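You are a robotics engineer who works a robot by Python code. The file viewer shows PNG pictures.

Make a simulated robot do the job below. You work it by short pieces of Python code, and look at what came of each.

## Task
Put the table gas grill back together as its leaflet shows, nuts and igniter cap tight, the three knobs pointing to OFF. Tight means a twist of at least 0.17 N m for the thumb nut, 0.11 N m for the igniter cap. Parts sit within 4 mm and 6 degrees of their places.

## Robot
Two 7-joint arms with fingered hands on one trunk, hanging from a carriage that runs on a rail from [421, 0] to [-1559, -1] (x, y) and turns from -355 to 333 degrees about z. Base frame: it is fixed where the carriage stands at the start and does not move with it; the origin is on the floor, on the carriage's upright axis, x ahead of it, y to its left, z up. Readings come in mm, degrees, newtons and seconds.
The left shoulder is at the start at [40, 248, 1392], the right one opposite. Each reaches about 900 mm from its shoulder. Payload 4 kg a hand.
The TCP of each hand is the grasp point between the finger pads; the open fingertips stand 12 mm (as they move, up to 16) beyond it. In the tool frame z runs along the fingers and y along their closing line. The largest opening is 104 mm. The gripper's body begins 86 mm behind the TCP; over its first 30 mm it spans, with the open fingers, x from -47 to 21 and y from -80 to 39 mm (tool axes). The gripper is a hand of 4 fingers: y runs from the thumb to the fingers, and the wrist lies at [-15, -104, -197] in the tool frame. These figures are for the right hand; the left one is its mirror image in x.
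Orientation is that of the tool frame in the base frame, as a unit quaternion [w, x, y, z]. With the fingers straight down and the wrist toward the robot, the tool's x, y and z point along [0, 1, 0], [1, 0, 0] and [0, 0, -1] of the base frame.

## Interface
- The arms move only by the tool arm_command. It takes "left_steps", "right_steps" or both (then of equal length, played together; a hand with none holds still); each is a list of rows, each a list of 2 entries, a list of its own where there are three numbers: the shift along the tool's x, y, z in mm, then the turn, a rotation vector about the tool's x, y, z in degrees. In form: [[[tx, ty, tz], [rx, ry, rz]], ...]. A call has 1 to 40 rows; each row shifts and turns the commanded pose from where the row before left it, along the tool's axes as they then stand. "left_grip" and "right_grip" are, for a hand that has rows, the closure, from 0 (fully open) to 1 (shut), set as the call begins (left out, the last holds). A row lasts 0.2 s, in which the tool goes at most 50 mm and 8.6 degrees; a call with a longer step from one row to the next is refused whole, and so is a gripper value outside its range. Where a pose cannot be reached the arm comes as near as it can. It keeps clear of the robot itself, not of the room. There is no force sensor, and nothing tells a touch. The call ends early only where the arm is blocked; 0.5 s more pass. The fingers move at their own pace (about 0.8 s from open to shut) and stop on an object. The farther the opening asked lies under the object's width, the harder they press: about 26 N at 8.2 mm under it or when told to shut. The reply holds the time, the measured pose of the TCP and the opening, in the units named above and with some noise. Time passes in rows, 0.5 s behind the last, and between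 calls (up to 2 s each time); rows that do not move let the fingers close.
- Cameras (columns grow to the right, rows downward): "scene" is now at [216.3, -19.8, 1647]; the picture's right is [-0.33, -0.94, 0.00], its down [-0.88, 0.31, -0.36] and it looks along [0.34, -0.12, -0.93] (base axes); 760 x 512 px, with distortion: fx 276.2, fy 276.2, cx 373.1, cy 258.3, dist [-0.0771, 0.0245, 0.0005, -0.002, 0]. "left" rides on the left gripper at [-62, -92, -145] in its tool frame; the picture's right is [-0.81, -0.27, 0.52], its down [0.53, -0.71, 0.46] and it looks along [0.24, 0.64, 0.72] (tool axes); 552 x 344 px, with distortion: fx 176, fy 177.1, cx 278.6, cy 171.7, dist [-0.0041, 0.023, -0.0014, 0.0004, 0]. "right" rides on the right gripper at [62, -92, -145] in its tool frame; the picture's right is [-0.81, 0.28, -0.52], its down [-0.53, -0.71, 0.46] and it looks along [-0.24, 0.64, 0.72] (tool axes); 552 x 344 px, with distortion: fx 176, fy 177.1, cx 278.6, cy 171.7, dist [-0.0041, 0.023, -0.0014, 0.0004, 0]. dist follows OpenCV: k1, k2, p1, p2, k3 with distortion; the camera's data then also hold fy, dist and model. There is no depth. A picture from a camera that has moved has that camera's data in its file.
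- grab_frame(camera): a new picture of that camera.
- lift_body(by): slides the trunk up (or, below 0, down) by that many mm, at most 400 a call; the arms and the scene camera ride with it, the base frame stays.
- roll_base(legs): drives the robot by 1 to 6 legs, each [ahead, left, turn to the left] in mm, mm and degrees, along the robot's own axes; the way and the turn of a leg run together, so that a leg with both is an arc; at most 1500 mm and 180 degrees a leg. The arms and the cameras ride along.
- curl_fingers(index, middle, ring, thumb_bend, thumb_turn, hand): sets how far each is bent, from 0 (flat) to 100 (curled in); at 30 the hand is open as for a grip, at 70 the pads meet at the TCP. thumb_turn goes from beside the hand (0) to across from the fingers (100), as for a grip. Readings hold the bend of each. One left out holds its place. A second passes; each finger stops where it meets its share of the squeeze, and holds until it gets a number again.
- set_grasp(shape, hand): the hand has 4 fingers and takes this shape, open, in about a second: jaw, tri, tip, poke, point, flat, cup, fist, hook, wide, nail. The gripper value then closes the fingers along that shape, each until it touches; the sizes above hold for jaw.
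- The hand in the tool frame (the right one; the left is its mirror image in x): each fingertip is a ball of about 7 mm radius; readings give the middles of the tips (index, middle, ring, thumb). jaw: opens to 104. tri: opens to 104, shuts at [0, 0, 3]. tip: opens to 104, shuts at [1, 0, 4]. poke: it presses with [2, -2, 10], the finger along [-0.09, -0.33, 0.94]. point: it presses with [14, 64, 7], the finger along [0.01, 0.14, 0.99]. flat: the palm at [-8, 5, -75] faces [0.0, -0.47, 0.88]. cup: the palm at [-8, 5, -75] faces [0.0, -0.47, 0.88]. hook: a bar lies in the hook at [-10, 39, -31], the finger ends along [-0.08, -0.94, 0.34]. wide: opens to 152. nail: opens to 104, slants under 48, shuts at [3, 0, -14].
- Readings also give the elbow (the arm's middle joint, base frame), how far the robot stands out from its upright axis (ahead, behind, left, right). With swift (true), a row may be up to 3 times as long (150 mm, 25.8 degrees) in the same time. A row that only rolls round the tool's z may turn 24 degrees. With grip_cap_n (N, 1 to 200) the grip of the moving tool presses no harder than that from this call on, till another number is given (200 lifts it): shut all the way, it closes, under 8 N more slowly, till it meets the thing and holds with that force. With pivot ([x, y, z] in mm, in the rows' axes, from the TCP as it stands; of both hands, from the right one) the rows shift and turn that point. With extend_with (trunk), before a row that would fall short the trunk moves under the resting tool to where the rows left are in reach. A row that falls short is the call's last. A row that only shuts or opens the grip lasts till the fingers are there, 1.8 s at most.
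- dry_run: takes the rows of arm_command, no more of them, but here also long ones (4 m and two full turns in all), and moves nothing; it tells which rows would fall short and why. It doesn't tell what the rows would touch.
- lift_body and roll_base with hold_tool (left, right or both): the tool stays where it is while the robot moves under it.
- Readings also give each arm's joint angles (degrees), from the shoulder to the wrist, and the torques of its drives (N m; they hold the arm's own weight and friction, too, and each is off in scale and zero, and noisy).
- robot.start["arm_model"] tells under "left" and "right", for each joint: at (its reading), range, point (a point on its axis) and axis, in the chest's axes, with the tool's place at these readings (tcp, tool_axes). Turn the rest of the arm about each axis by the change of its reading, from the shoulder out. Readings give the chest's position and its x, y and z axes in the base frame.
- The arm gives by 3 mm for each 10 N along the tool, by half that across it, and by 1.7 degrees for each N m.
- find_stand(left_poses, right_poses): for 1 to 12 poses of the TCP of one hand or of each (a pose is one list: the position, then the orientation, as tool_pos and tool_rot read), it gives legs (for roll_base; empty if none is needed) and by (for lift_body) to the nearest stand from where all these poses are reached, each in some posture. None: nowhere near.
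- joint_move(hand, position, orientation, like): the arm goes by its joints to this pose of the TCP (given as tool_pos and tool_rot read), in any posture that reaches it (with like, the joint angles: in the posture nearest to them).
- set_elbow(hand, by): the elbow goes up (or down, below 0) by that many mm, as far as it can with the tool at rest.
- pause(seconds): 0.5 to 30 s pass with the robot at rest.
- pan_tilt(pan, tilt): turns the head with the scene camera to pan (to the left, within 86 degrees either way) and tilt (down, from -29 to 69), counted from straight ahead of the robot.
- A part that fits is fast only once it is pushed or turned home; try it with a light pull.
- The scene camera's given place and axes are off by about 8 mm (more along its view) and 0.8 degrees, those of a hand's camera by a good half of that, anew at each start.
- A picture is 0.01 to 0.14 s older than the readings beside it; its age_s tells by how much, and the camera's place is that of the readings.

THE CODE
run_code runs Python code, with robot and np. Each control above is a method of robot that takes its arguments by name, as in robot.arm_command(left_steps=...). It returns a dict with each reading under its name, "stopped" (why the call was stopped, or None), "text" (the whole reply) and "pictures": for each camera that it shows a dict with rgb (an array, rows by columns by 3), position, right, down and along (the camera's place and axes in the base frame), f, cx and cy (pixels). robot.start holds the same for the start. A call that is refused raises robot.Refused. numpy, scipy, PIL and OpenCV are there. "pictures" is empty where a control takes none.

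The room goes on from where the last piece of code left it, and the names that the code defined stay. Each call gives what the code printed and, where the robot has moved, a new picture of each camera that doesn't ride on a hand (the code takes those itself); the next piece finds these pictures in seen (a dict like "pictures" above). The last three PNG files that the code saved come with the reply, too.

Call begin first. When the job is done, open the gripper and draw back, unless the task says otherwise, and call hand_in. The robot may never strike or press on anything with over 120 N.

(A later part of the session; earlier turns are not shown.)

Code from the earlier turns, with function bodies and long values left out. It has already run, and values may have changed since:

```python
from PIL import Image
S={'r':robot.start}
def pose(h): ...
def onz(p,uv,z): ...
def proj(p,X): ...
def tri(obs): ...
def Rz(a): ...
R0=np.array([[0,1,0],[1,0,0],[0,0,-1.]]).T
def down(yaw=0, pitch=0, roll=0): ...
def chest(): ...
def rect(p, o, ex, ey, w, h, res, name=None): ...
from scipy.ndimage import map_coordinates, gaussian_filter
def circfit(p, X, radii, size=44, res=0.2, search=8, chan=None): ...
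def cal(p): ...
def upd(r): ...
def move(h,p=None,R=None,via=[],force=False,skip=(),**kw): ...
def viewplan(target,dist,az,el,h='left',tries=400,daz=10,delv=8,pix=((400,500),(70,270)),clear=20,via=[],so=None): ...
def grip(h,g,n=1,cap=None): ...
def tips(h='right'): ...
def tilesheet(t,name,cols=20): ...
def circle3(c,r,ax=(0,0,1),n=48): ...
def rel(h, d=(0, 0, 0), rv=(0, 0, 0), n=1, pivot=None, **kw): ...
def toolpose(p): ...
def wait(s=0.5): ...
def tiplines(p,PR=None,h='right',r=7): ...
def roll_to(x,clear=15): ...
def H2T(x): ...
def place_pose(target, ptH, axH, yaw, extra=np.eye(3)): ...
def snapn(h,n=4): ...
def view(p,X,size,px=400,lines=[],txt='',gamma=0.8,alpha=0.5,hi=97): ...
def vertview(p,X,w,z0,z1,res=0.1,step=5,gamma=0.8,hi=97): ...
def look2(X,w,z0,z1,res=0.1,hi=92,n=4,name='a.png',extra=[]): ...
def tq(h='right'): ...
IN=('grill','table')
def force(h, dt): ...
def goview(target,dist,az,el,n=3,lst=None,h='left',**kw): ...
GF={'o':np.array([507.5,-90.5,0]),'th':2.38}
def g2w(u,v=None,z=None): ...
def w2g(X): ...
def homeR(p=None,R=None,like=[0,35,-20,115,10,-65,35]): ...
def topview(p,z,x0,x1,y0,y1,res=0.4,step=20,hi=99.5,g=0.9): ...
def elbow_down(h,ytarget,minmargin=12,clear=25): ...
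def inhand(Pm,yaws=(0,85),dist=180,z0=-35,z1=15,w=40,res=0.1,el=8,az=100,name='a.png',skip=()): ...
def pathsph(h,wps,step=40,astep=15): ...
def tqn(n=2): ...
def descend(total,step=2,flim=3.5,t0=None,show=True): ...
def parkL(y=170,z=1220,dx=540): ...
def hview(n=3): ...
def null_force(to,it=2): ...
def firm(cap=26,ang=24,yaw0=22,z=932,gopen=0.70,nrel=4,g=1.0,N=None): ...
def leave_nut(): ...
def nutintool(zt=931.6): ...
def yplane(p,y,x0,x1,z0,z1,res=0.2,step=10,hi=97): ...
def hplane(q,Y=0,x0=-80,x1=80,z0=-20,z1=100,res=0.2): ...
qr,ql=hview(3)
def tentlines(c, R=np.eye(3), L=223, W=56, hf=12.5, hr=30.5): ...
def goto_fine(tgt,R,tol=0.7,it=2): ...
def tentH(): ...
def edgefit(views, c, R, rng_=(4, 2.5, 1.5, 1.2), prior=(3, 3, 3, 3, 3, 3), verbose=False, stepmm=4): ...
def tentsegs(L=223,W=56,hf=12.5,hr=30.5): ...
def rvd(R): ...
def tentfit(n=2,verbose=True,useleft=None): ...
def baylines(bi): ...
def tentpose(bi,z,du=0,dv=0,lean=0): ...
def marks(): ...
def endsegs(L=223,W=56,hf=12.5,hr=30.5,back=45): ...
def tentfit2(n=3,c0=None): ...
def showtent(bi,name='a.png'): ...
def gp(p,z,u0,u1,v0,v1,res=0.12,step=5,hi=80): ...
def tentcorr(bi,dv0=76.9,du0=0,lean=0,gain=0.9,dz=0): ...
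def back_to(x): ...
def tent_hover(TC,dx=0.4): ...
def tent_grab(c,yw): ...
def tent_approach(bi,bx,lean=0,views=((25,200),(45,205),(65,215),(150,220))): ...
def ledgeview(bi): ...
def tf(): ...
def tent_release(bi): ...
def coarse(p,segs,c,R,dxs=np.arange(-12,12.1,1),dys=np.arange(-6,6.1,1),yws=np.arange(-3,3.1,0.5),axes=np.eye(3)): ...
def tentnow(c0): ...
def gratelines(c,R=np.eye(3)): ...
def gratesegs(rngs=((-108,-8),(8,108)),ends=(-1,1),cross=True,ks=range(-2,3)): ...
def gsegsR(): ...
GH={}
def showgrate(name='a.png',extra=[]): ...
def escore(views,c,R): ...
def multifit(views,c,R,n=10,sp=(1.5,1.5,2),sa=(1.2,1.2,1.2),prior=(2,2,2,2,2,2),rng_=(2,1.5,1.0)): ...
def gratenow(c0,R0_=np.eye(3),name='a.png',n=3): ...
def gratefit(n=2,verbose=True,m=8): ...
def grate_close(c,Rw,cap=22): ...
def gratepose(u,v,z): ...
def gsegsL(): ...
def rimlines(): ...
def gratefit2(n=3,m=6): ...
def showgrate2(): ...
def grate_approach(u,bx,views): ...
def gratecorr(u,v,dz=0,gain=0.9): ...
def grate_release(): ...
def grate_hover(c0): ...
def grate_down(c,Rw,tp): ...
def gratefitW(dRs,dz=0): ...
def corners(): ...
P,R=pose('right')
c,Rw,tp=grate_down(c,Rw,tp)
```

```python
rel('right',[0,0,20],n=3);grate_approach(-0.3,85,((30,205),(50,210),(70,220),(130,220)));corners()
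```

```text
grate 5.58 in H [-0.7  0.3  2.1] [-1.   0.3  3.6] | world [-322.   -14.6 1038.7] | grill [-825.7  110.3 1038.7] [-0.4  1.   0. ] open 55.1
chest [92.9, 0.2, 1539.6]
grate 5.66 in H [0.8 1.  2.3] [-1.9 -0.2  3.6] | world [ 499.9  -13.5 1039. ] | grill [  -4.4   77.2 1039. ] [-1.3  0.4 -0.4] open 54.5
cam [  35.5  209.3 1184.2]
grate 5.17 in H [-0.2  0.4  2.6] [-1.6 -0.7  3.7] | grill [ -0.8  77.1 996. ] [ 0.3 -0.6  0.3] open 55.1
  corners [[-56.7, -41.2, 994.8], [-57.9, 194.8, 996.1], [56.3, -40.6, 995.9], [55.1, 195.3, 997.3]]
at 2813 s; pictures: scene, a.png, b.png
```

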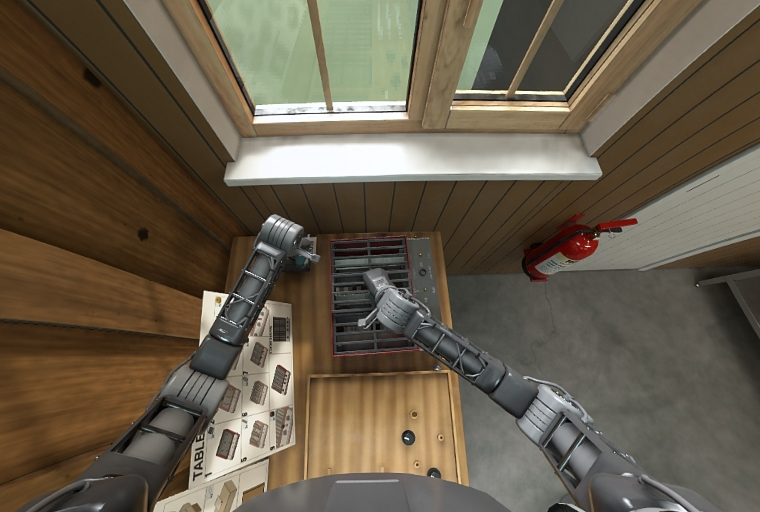

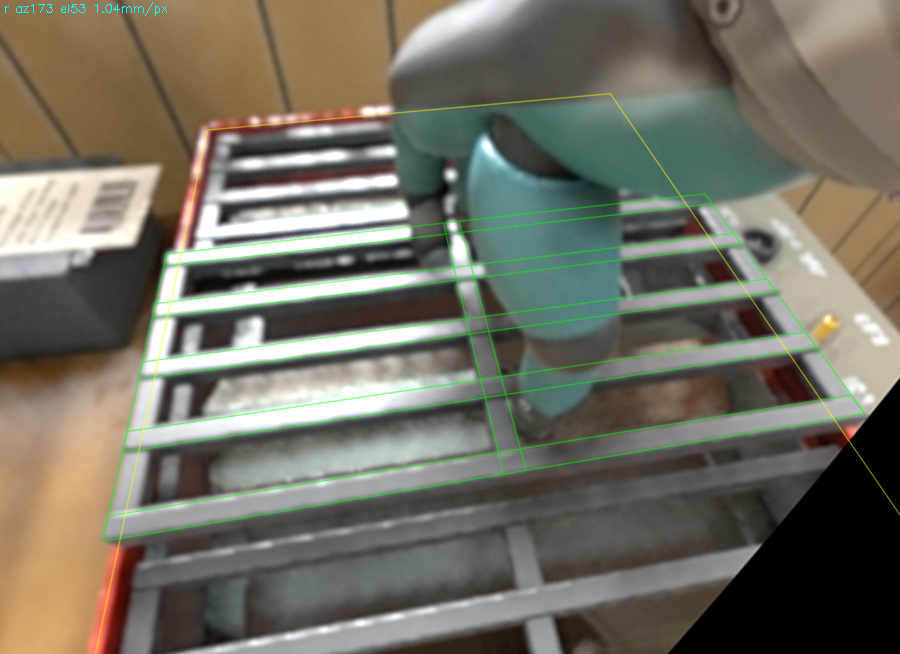

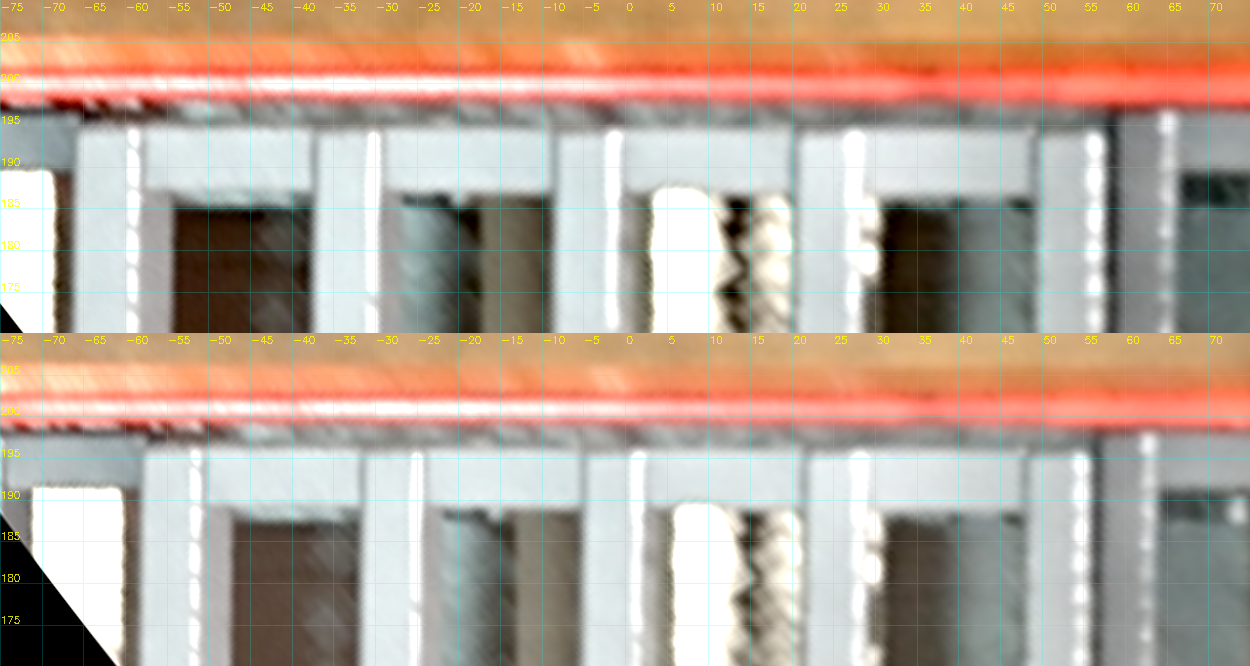

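```python
gratecorr(-0.3,77.3,dz=-4,gain=0.7);gratefit2();corners()
t0=tqn(2);dn,F=descend(6,2,2.5,t0);gratefit2();corners()
g=w2g(GH['cw']);a=rvd(Rz(-GF['th'])@GH['Rw'])
if dn>5.9 and abs(a[:2]).max()<1.3 and g[2]<987.5:
    gratecorr(-0.3,77.3,dz=-2,gain=0.6);dn,F=descend(10,1.5,3.5,t0);gratefit2();corners()
showgrate2()
```

```text
corr [0.4 0.2 0. ] [-0.3  0.4 -0.2]
grate 5.10 in H [-0.4  0.2  2.8] [-1.2 -0.6  3.7] | grill [ -0.5  76.1 993.7] [ 0.3  0.2 -0.2] open 55.1
  corners [[-57.4, -41.6, 993.3], [-56.5, 194.3, 994.6], [55.6, -42.1, 992.9], [56.5, 193.9, 994.2]]
2:z989.0 F[-0.7 -0.4  0.6] | 4:z987.7 F[-0.9 -0.9  1.5] | 6:z983.5 F[ 0.2  0.7 -0.4]
grate 5.17 in H [-0.1 -0.1  2.5] [-2.1 -0.8  4.5] | grill [ -1.2  76.7 986.5] [-0.7  0.   0.5] open 55.3
  corners [[-56.6, -41.8, 987.9], [-58.7, 194.2, 985.1], [56.4, -40.8, 987.9], [54.2, 195.2, 985.1]]
corr [0.5 0.4 0. ] [ 0.4  0.  -0.3]
2:z980.9 F[-0.  -0.2  0.1] | 3:z980.7 F[-0.7 -0.7  0.5] | 4:z978.5 F[-0.5 -0.5  0.8] | 6:z976.4 F[-0.4 -0.1 -0.1] | 8:z974.8 F[-0.6 -0.7  1.1] | 9:z974.4 F[ 0.4  0.5 -0.3] | 10:z974.3 F[1.  0.2 1.4]
grate 5.50 in H [-0.6  0.9  3. ] [-2.  -0.6  3.7] | grill [ -0.7  76.2 976.7] [ 0.   0.2 -0. ] open 55.1
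  corners [[-57.3, -41.7, 976.9], [-57.1, 194.3, 976.9], [55.7, -41.8, 976.6], [55.8, 194.2, 976.6]]
at 2821 s; pictures: scene, a.png, b.png
```

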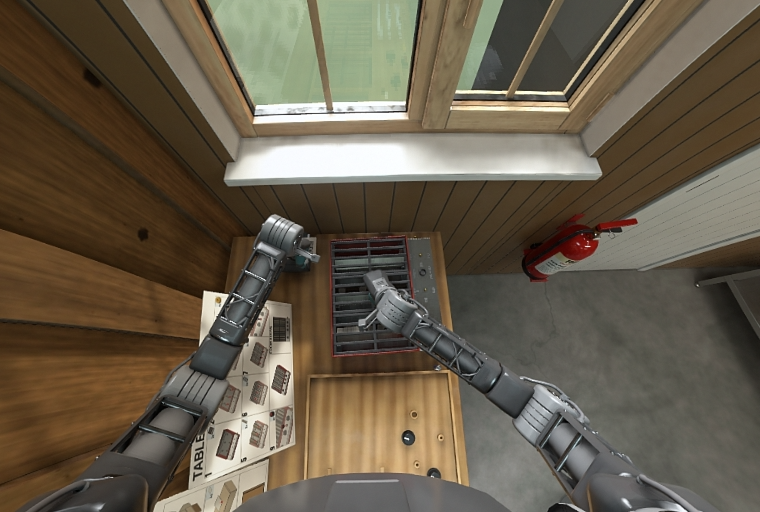

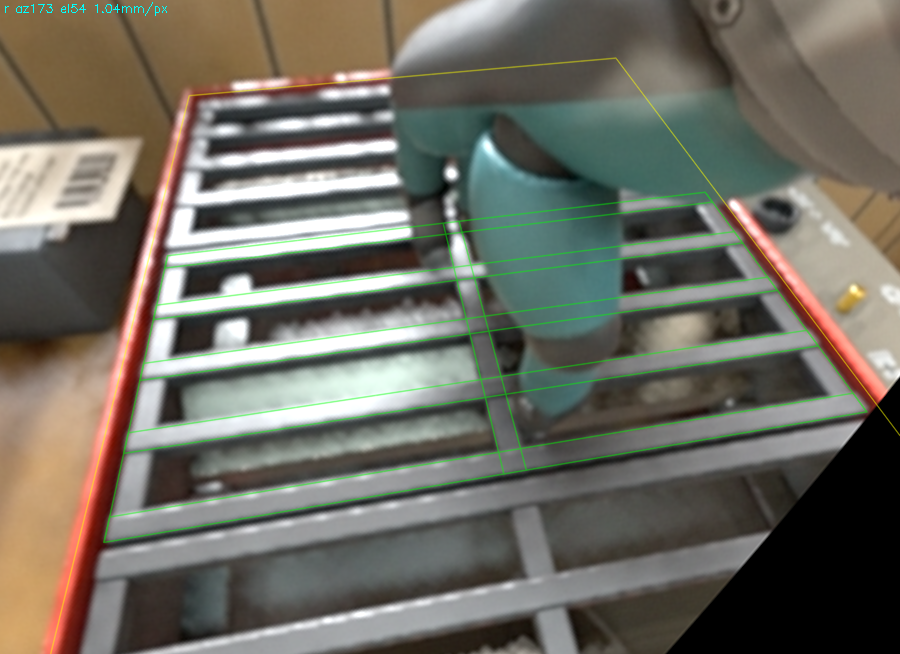

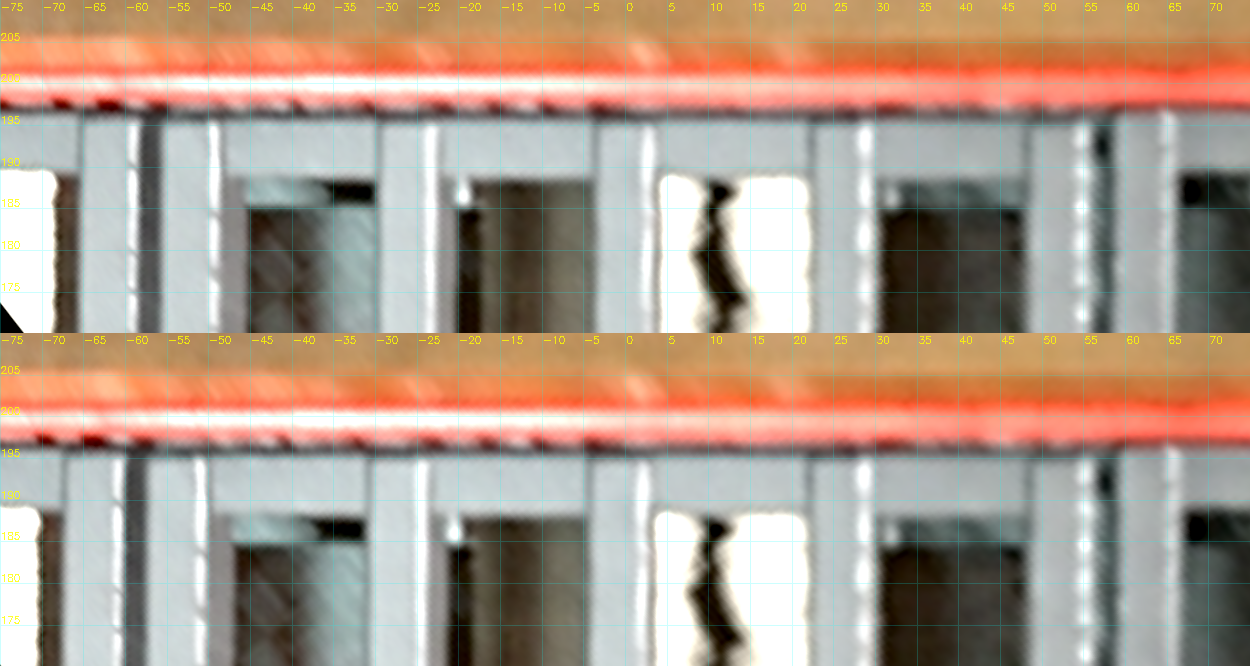

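```python
rel('right',[0.2,0.5,-1.4]);print(force('right',tq()-t0));grate_release();corners()
```

```text
[ 0.5 -2.1  5.3]
[-0.7 -0.2  0.3]
5.583489209093619 [ -1.2  76.6 976.6] [ 0.2  0.1 -0. ]
  corners [[-57.8, -41.3, 976.3], [-57.7, 194.7, 977.2], [55.2, -41.4, 976.0], [55.3, 194.6, 976.9]]
at 2828 s; pictures: scene, a.png, b.png
```

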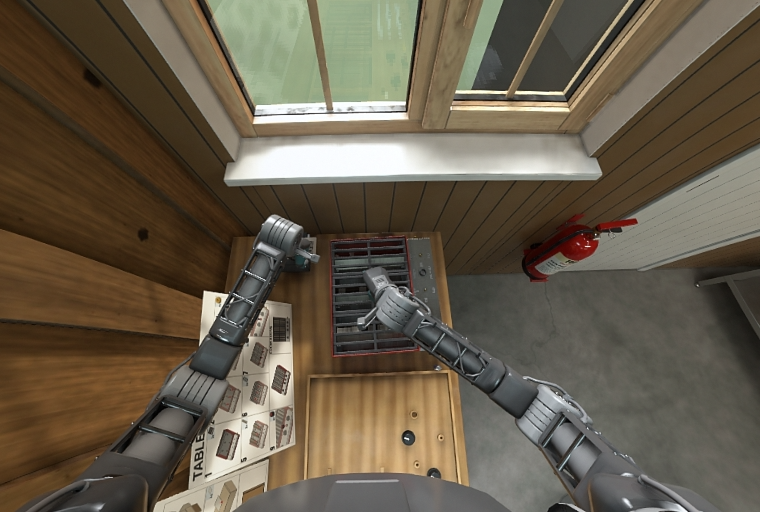

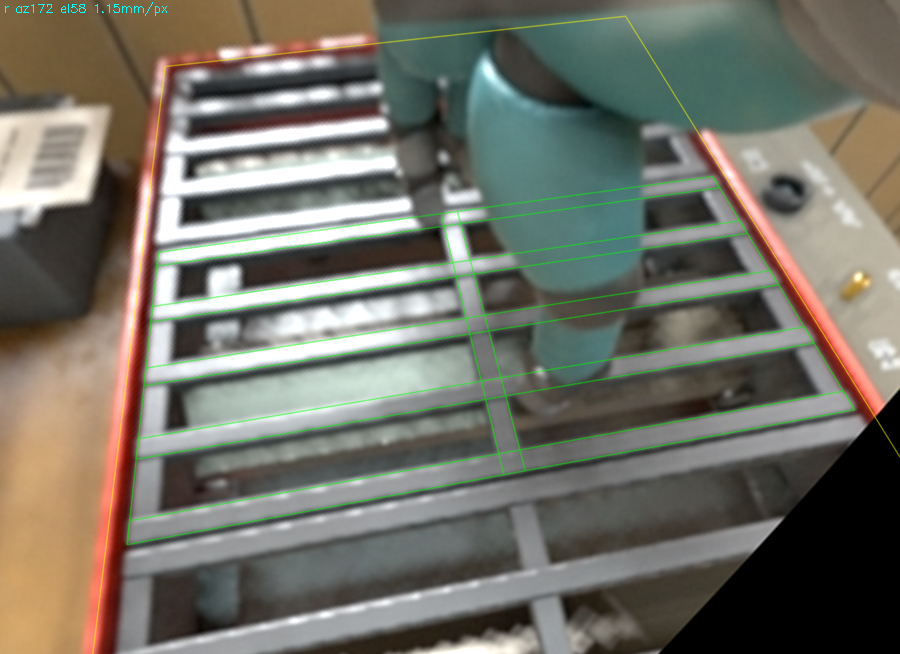

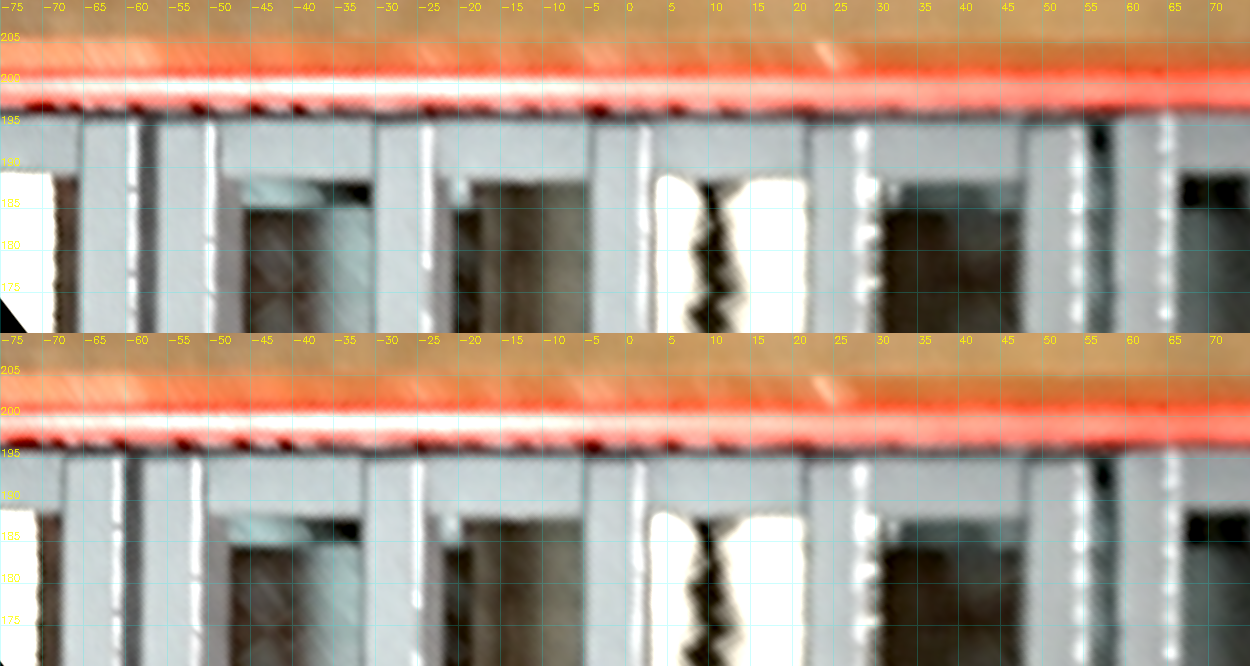

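```python
P,R=pose('right');move('right',P+[0,0,60],R,skip=IN,quiet=True);c=chest()[0]
move('right',[c[0]+400,-420,1100],down(0),skip=('grill',),quiet=True);elbow_down('right',480)
parkL();roll_to(40);PV_=[]
for dist,az,el in((170,180,78),(150,100,35),(150,180,30),(150,30,40),(170,250,45)):
    p=goview(g2w(0,-89.7,955),dist,az,el,lst=PV_,daz=20,pix=((400,470),(110,230)),n=6,tries=2500)
    if p is not None: print(w2g(p['position']))
tilesheet([view(cal(p),g2w(0,-89.7,955),50,400,hi=99.5) for p in PV_],'a.png',3)
Image.fromarray(gp(cal(PV_[0]),947,-70,110,-135,-45,res=0.15,step=10,hi=99)).save('b.png')
```

```text
right elbow [39.6, -481.3, 1327.0] planned [  37.5 -471.9 1320.2]
left t 2835.6 pos [ 570.3  203.5 1089. ] yaw -13.3 z [-0.429, 0.303, -0.851] open 0.0 q [17.0, 16.9, -24.4, 96.9, 12.0, -99.7, 5.5] elb [260.3, 327.2, 1247.0]
left t 2837.8 pos [ 633.5  170.3 1219.1] yaw -5.0 z [0.257, -0.025, -0.966] open 0.0 q [4.5, 16.2, -15.5, 121.9, 2.4, -71.1, 19.1] elb [194.6, 328.7, 1230.2]
chest [41.5, -0.6, 1539.6]
[ -56.4  -84.9 1115.1]
[ -47.4   17.1 1047.6]
[-111.6  -42.8 1047.6]
no view 0
no view 0
at 2848 s; pictures: scene, a.png, b.png
```

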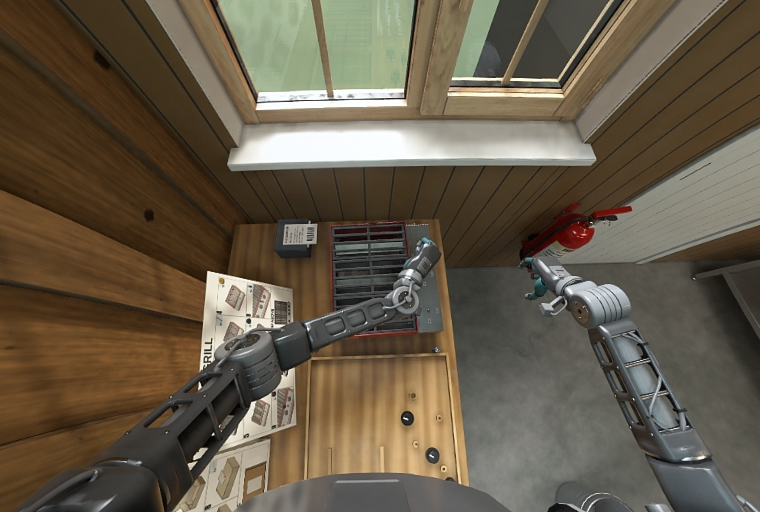

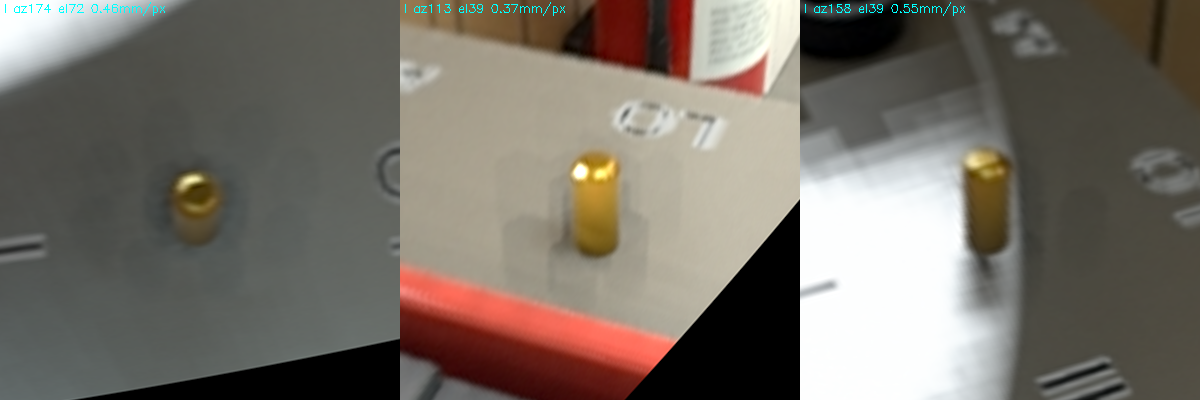

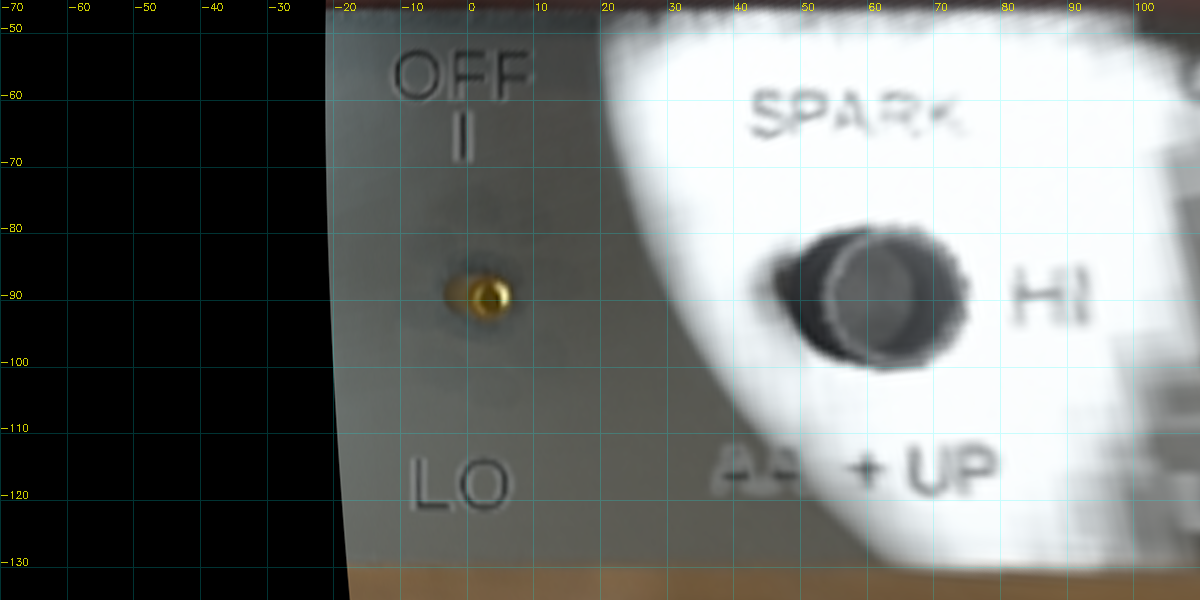

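```python
CP=[cal(p) for p in PV_]
tilesheet([vertview(p,g2w(0,-89.7,955),30,935,970,0.08,hi=99.5) for p in CP[1:]]+[vertview(p,g2w(58,-89.7,955),30,935,970,0.08,hi=90) for p in CP[1:]],'a.png')
```

```text
at 2848 s; pictures: a.png
```

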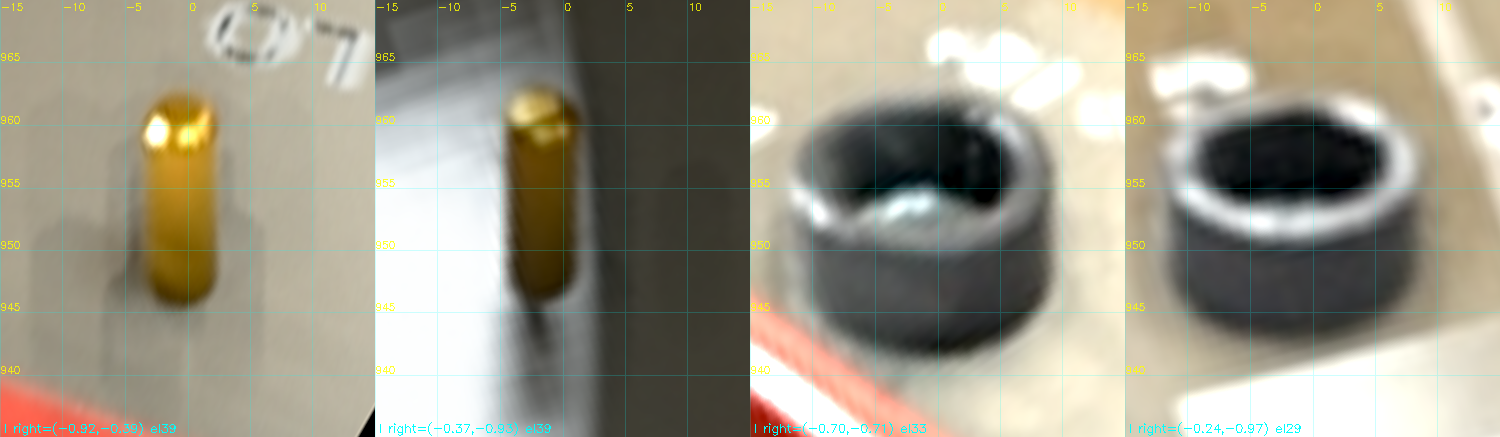

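```python
parkL();roll_to(-400);KK=[]
for tgt,dist,az,el in(([100,-105,880],170,150,75),([-10,-175,880],170,130,75),([-110,-155,880],170,100,75),([-10,-175,880],170,110,25),([100,-105,880],160,170,25)):
    p=goview(tgt,dist,az,el,lst=KK,daz=30,pix=((400,470),(110,230)),n=5,tries=2500)
    if p is not None: print(p['position'])
CK=[cal(p) for p in KK]
tilesheet([view(p,t,90,450,hi=97) for p,t in zip(CK,([100,-105,880],[-10,-175,880],[-110,-155,880],[-10,-175,880],[100,-105,880]))],'a.png',3)
```

```text
left t 2848.4 pos [ 578.8 -165.6 1089.8] yaw -61.7 z [0.782, 0.03, -0.623] open 0.0 q [31.2, 3.4, -78.4, 73.4, -52.5, -43.0, 54.6] elb [256.8, 235.1, 1266.4]
left t 2851.7 pos [ 581.9  170.5 1220.5] yaw -5.2 z [0.26, -0.023, -0.965] open 0.0 q [4.6, 15.9, -15.4, 122.1, 2.2, -71.4, 18.7] elb [142.2, 327.0, 1230.5]
chest [-397.7, -0.4, 1540.3]
[  48.2  -69.  1036.7]
[ -59.9 -130.5 1036.7]
[-144.1 -100.9 1038.5]
[-106.2  -68.7  968.1]
[-14.1 -34.3 965.5]
at 2867 s; pictures: scene, a.png
```

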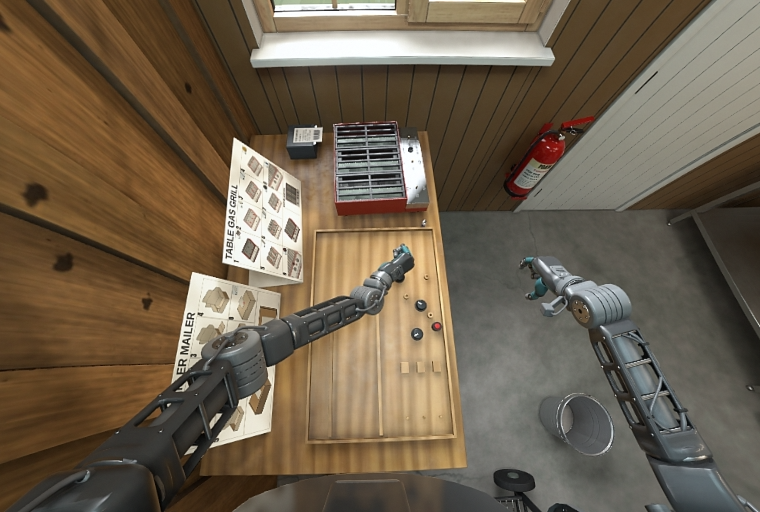

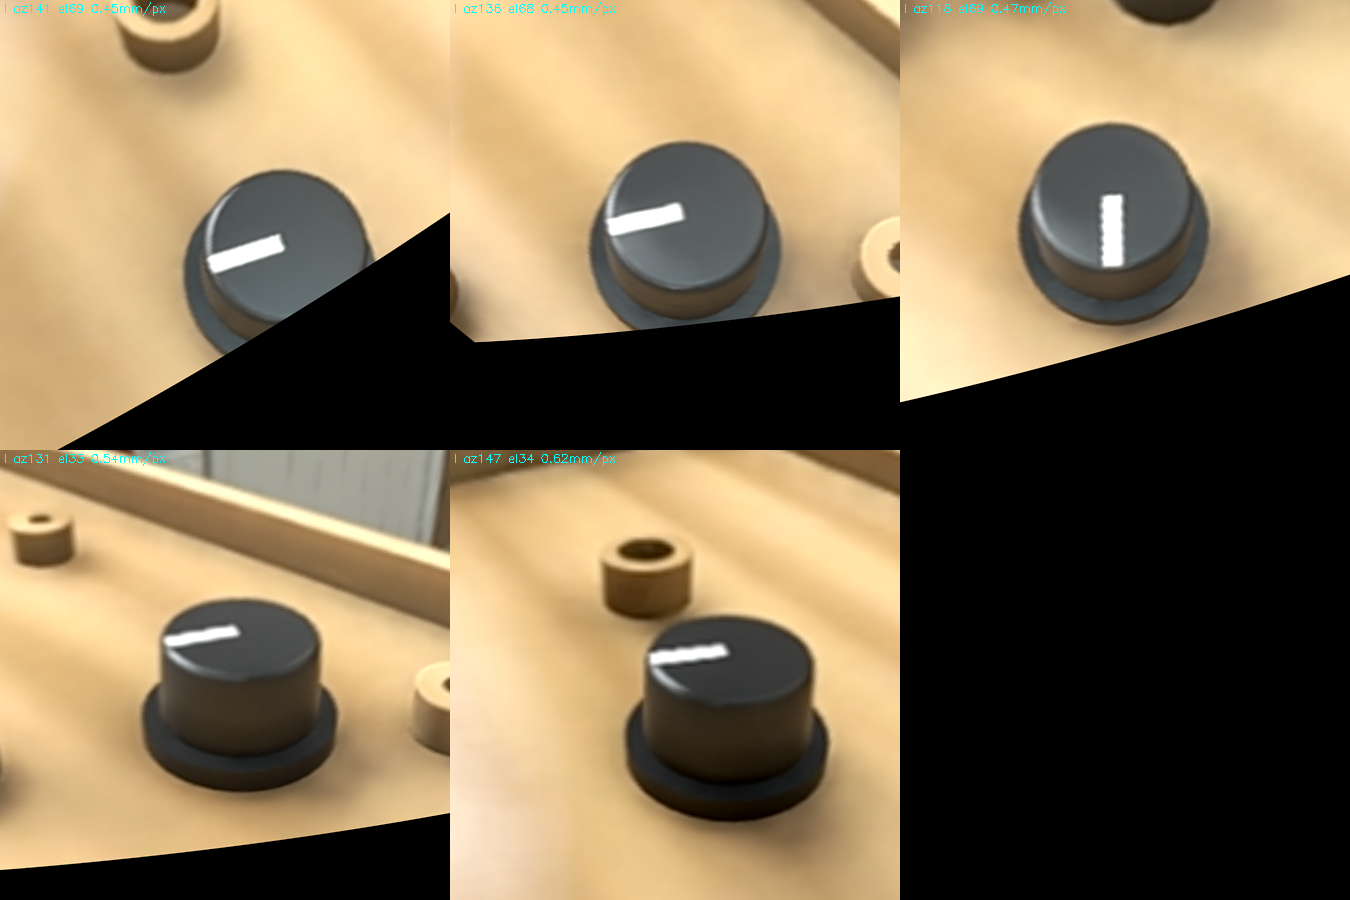

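```python
def vray(p,X,size,px,uv):
    X=np.array(X,float);res=size/px;n=X-p['position'];n/=np.linalg.norm(n);e1=np.cross(n,[0,0,1]);e1/=np.linalg.norm(e1);e2=np.cross(n,e1)
    return proj(p,X+e1*(uv[0]*res-size/2)+e2*(uv[1]*res-size/2))
K1,e=tri([(CK[0],vray(CK[0],[100,-105,880],90,450,(283,242))),(CK[4],vray(CK[4],[100,-105,880],90,450,(277,200)))]);print(K1,e)
K2,e=tri([(CK[1],vray(CK[1],[-10,-175,880],90,450,(232,211))),(CK[3],vray(CK[3],[-10,-175,880],90,450,(238,180)))]);print(K2,e)
zt=(K1[2]+K2[2])/2;K3=onz(CK[2],vray(CK[2],[-110,-155,880],90,450,(212,195)),zt);print(K3)
def markdir(p,X,R=np.eye(3),r0=2.5,r1=14):
    # direction (deg, about R's z, from R's x) of the white line on a knob top centred at X
    g=np.sqrt(np.clip(p['rgb'].astype(float).mean(2),0,None));an=np.arange(0,360,0.5);rr=np.arange(r0,r1,0.5);oo=np.array([-1.2,0,1.2])
    d=np.c_[np.cos(np.radians(an)),np.sin(np.radians(an)),0*an]@R.T;n=np.cross(R[:,2],d)
    P_=X+d[:,None,None,:]*rr[None,:,None,None]+n[:,None,None,:]*oo[None,None,:,None];uv=proj(p,P_.reshape(-1,3));v=map_coordinates(g,[uv[:,1],uv[:,0]],order=1).reshape(len(an),-1).mean(1)
    i=v.argmax();w=np.clip(v-(v.max()*0.6+np.median(v)*0.4),0,None)*(abs((an-an[i]+180)%360-180)<25);return (an[i]+((an-an[i]+180)%360-180)@w/w.sum())%360
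T=[]
for p,K in((CK[0],K1),(CK[1],K2),(CK[2],K3)):
    print(markdir(p,K));T.append(topview(p,zt,K[0]-25,K[0]+25,K[1]-25,K[1]+25,0.125,5))
T.append(vertview(CK[3],K2,50,855,905,0.125));tilesheet(T,'a.png')
```

```text
[  87.4 -108.2  891.4] [[-0.2, 0.2], [-0.0, -0.2]]
[ -12.5 -175.1  891.3] [[0.4, -0.8], [-0.1, 0.8]]
[-107.  -155.4  891.4]
68.40477711318995
57.81707027969901
118.38101245368317
at 2867 s; pictures: a.png
```

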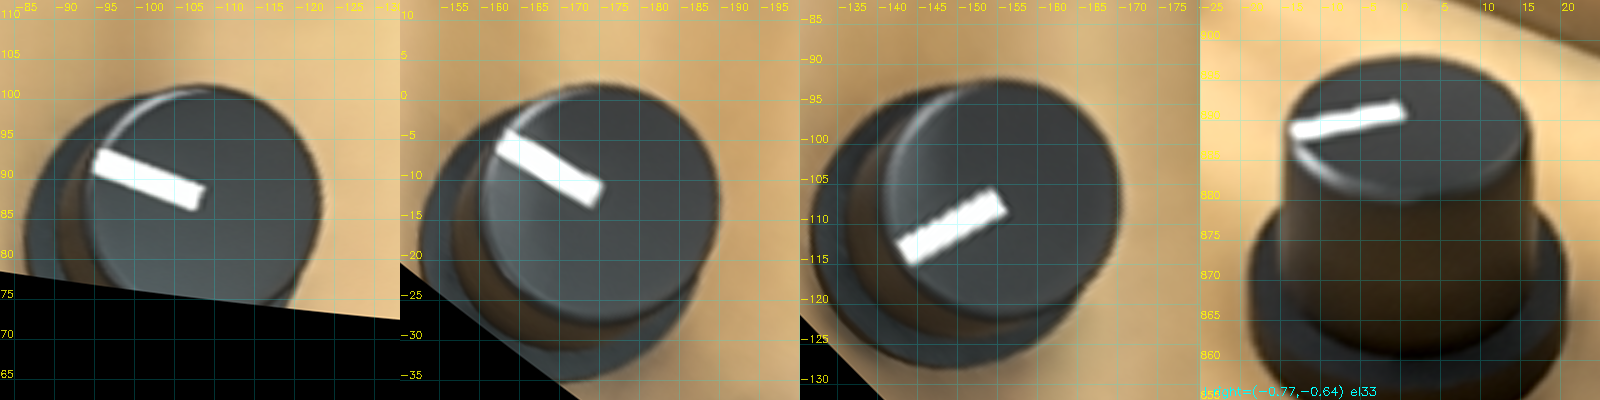

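```python
KN=[np.array([87.0,-108.8,891.3]),np.array([-12.8,-175.8,891.3]),np.array([-107.2,-155.7,891.3])]
def knoblines(K,R=np.eye(3),md=None):
    a=R[:,2];o=[circle3(K,15,a),circle3(K-a*19.5,20,a),circle3(K-a*24,20,a)]
    if md is not None: o.append((np.array([K,K+R@np.array([np.cos(np.radians(md)),np.sin(np.radians(md)),0])*22]),(255,0,0)))
    return o
def knob_hover(K,yaw):
    R=down(yaw);G=K+R@H2T([0.8,0,-5.8])
    move('right',G+[0,0,80],R,skip=('table',),quiet=True);move('right',G+[0,0,28],R,skip=('table',),step=15,quiet=True);goto_fine(G+[0,0,28],R,tol=1.2,it=1);wait()
    pr=cal(snapn('right',3));P,Rm=toolpose(pr);Kn,s=circfit(pr,K,[(15,0)],search=3,size=50);md=markdir(pr,Kn);d=Kn+R@H2T([0.8,0,-5.8])-P;print('seen',Kn-K,'score %.1f mark %.1f'%(s,md),'todo',d)
    Image.fromarray(view(pr,Kn,90,450,knoblines(Kn,md=md)+tiplines(pr,(P,Rm)),hi=99)).save('a.png');return d
parkL();homeR([60,-260,1080],down(0));upd(robot.set_grasp(shape='tri',hand='right'));grip('right',0.60,cap=5,n=4);tips()
d=knob_hover(KN[0],-10)
```

```text
left t 2868.3 pos [ 153.4 -104.3 1090.2] yaw -81.9 z [0.881, -0.012, -0.473] open 0.0 q [31.7, 15.7, -76.8, 81.3, -52.9, -29.0, 36.2] elb [-174.9, 307.0, 1270.2]
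left t 2871.5 pos [ 141.2  169.6 1219.8] yaw -5.0 z [0.256, -0.027, -0.966] open 0.0 q [4.9, 16.2, -15.7, 122.0, 2.3, -71.7, 19.2] elb [-295.7, 328.8, 1229.5]
right t 2873.3 pos [  59.1 -259.6 1079. ] yaw -0.2 z [-0.004, -0.001, -1.0] open 68.9 q [-4.7, 36.8, -20.3, 115.6, 12.6, -63.6, 33.8] elb [-356.5, -433.6, 1271.5]
tri open 40.9 bend [54.0, 54.0, 95.0, 54.0, 100.0] tips [[9.5, 28.1, 4.0], [-9.0, 28.6, 3.2], [-25.1, -7.0, -55.5], [-0.7, -29.0, 2.6]]
seen [-0.5 -0.7  0. ] score 1.9 mark 61.8 todo [ -0.4  -2.5 -28.3]
at 2882 s; pictures: scene, a.png
```

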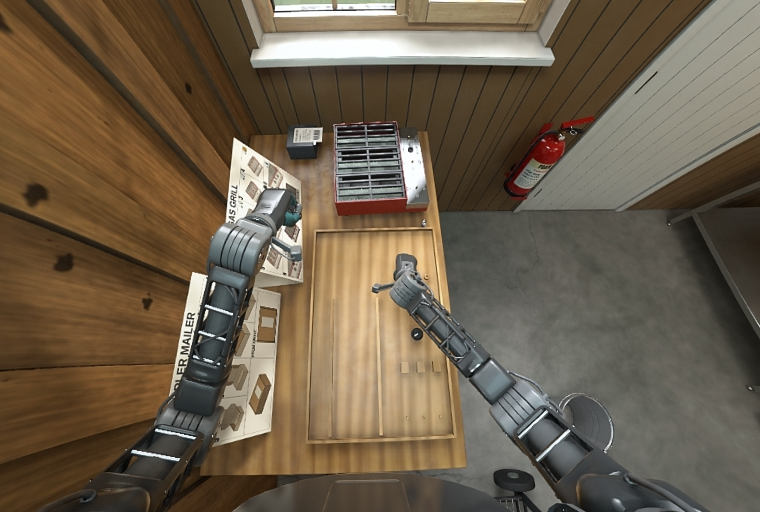

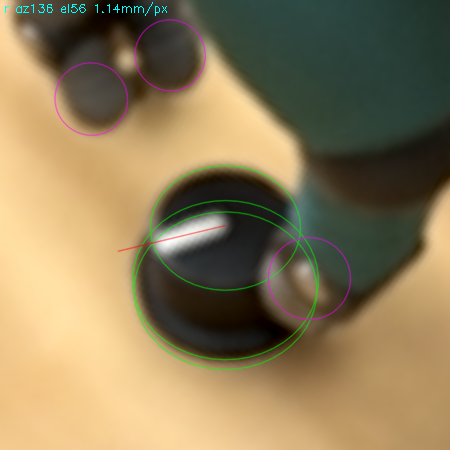

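```python
def markfit(p,X,R=np.eye(3),res=0.15):
    im=rect(p,X-R[:,0]*18-R[:,1]*18,R[:,0],R[:,1],36,36,res).astype(float).min(2);n=im.shape[0];yy,xx=np.mgrid[:n,:n]*res-18;m=np.hypot(xx,yy)<16.5
    from scipy.ndimage import label as lab_
    bg=np.median(im[np.hypot(xx,yy)<12]);pk=np.percentile(im[np.hypot(xx,yy)<11],98.5);b=(im>bg+0.5*(pk-bg))&m;L,k=lab_(b)
    i=max(range(1,k+1),key=lambda j:((L==j)&(np.hypot(xx,yy)<11)).sum());w=(L==i)&(np.hypot(xx,yy)<14.5)
    for it in range(3):
        pts=np.c_[xx[w],yy[w]];c=pts.mean(0);ev,V=np.linalg.eigh(np.cov(pts.T));d=V[:,1]*np.sign(V[:,1]@c);t=(np.c_[xx[L==i],yy[L==i]]-c)@d;t0=np.percentile(t,1.5)
        tt=(xx-c[0])*d[0]+(yy-c[1])*d[1];sl=[]
        for a in np.arange(t0+2.5,t0+11,0.75):
            q=(L==i)&(abs(tt-a)<0.5)
            if q.sum()>3: sl.append([xx[q].mean(),yy[q].mean()])
        sl=np.array(sl);c=sl.mean(0);d2=np.linalg.svd(sl-c)[2][0];d=d2*np.sign(d2@d)
    t=(np.c_[xx[L==i],yy[L==i]]-c)@d;c0=c+d*(np.percentile(t,1.5)-0.5)
    return np.degrees(np.arctan2(d[1],d[0]))%360,X+R[:,0]*c0[0]+R[:,1]*c0[1]
for p,K in zip(CK[:3],KN): print(markfit(p,K))
def knob_grab(d,K):
    rel('right',[d[0],d[1],d[2]+12],n=3);rel('right',[0,0,-1.5]);t0=tqn(2);dn,F=descend(10.5,3.5,4,t0);wait()
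    pr=cal(snapn('right',3));P,Rm=toolpose(pr);a,Kn=markfit(pr,K);print('mark',a,'knob in H',R0@Rm.T@(Kn-P))
    grip('right',1,cap=5);grip('right',1,cap=10);tips();assert 20<S['r']['right_opening']<32
    rel('right',[0,0,24],n=3);P,R=pose('right');move('right',P+[0,0,70],R,skip=('table',),quiet=True);tips()
knob_grab(d,KN[0]);T=inhand([110,-200,1040],yaws=(30,-25),z0=-30,z1=20,w=56,res=0.125,name=None)
qr,ql=hview(3);print(markfit(qr,np.array([0,0,5.8])));tilesheet(T+[view(qr,np.array([0,0,5.8]),56,448,knoblines(np.array([-0.8,0,5.8])),hi=99.5)],'a.png')
```

```text
(np.float64(69.24686788943768), array([  87.5, -108.4,  891.3]))
(np.float64(58.66183028884948), array([ -12.2, -174.9,  891.3]))
(np.float64(119.26539244508525), array([-106.8, -155.6,  891.3]))
4:z892.8 F[ 0.1  0.1 -0.6] | 7:z888.1 F[ 0.1  0.1 -0.4] | 10:z884.8 F[-0.2 -0.2 -0.2]
mark 68.88556365035862 knob in H [-0.4  0.4  5.7]
tri open 23.3 bend [61.0, 62.0, 100.0, 59.0, 100.0] tips [[8.1, 17.3, 5.2], [-8.7, 18.6, 3.6], [-25.0, -4.5, -63.8], [0.1, -22.1, 3.6]]
tri open 23.3 bend [61.0, 62.0, 100.0, 59.0, 100.0] tips [[8.1, 17.3, 5.2], [-8.7, 18.6, 3.6], [-25.0, -4.3, -64.8], [0.1, -22.1, 3.6]]
no view 68
Traceback (most recent call last):
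  File "code267", line 21, in <module>
    knob_grab(d,KN[0]);T=inhand([110,-200,1040],yaws=(30,-25),z0=-30,z1=20,w=56,res=0.125,name=None)
                         ~~~~~~^^^^^^^^^^^^^^^^^^^^^^^^^^^^^^^^^^^^^^^^^^^^^^^^^^^^^^^^^^^^^^^^^^^^^
  File "code67", line 5, in inhand
    move('left',*v,step=25,astep=6,quiet=True);T=[];HV.clear()
    ~~~~^^^^^^^^^^^^^^^^^^^^^^^^^^^^^^^^^^^^^^
TypeError: Value after * must be an iterable, not NoneType
at 2891 s; pictures: scene
```

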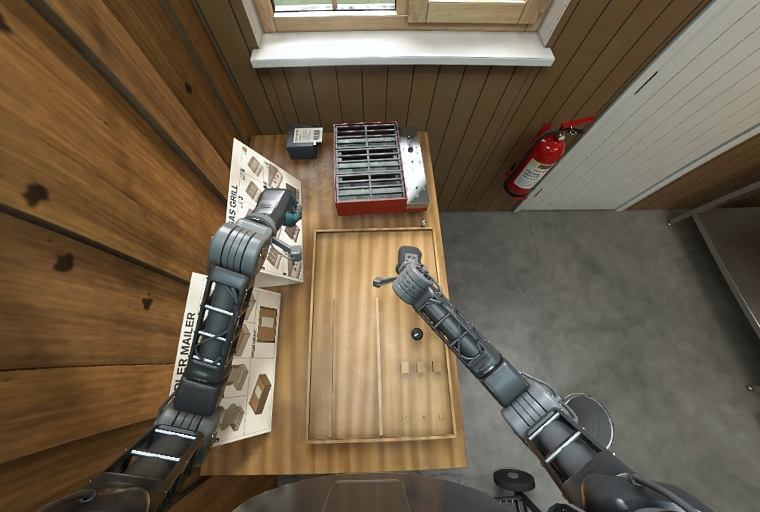

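```python
move('right',[80,-220,1080],down(0),via=[(pose('right')[0]+[0,-20,50],pose('right')[1])],skip=('table',),quiet=True)
T=inhand([80,-220,1080],yaws=(30,-25),z0=-30,z1=20,w=56,res=0.125,el=-8,name=None)
qr,ql=hview(3);print(markfit(qr,np.array([0,0,5.8])));tilesheet(T+[view(qr,np.array([0,0,5.8]),56,448,knoblines(np.array([-0.8,0,5.8])),hi=99.5)],'a.png')
```

```text
(np.float64(81.48720422339254), array([-0.4, -0.2,  5.8]))
at 2902 s; pictures: scene, a.png
```

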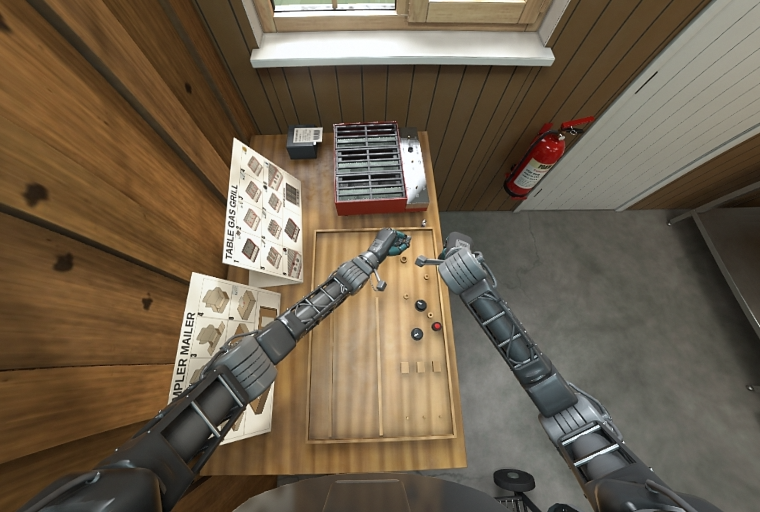

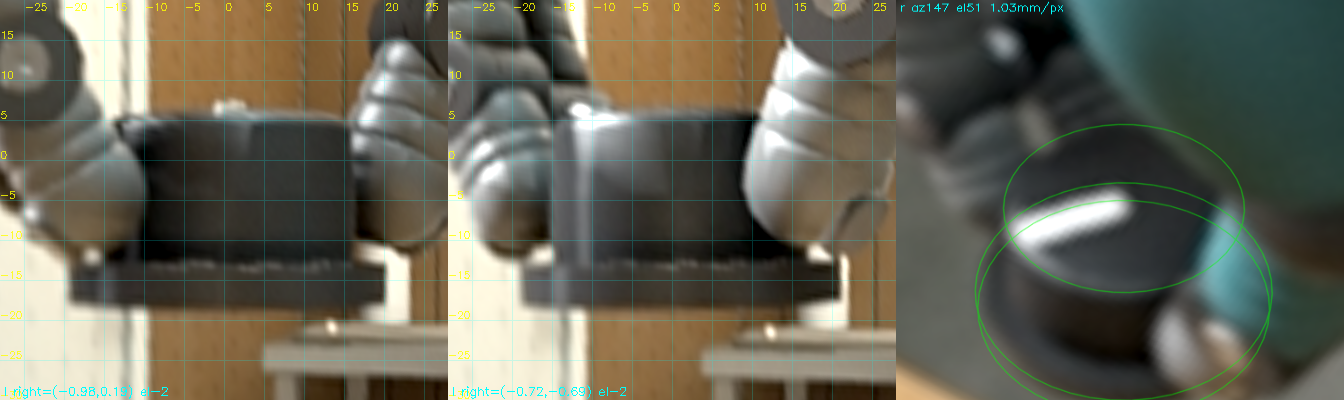

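```python
def knob_approach(bi,bx,ptH,mdH,up=28):
    ST=g2w(116.4*bi,-88.9,961);yaw=GF['th']+90-mdH;p,R=place_pose(ST+[0,0,up],ptH,np.array([0,0,1.]),yaw)
    c=chest()[0];move('right',[c[0]+460,-260,1080],down(0),quiet=True);elbow_down('right',440);parkL()
    if bx>110:
        roll_to(110);P,Ra=pose('left');move('left',[590,170,1200],Ra,quiet=True)
    roll_to(bx);move('right',p+[0,-10,70],R,skip=('grill',),quiet=True)
    so=pathsph('right',[(p+[0,0,-45],R)]);v=None
    for az,dist in((80,170),(90,200),(110,200),(90,240)):
        v=viewplan(ST+[0,0,8],dist,az,30,pix=((390,450),(120,220)),daz=15,delv=3,clear=15,tries=3000,so=so)
        if v is not None: break
    move('left',*v,step=30,astep=7,quiet=True)
    move('right',p,R,skip=IN,step=15,quiet=True);goto_fine(p,R);return ST,p,R
ptH=np.array([-0.6,-0.7,-18.3]);ST,pK,RK=knob_approach(1,170,ptH,80.8);print(ST,pK);T=look2(ST,60,940,1020,res=0.14);print(w2g(S['pl']['position']))
```

```text
right elbow [-354.9, -438.0, 1274.8] planned [-355.9 -437.3 1272.7]
left t 2905.2 pos [ 165.1 -123.3 1090.1] yaw -13.1 z [0.276, -0.697, -0.662] open 0.0 q [20.1, 8.4, -48.6, 72.4, 23.7, -2.3, 28.9] elb [-223.6, 268.7, 1242.0]
left t 2908.2 pos [ 140.7  171.  1221.2] yaw -4.9 z [0.259, -0.021, -0.966] open 0.0 q [4.1, 14.5, -14.8, 122.0, 1.3, -71.4, 17.6] elb [-301.8, 320.1, 1227.6]
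chest [110.0, 0.3, 1540.0]
chest [169.1, -0.1, 1541.3]
no view 0
[ 627.5 -174.5  961. ] [ 627.9 -173.7 1007.3]
[  86.1   72.6 1069.5]
at 2921 s; pictures: scene, a.png
```

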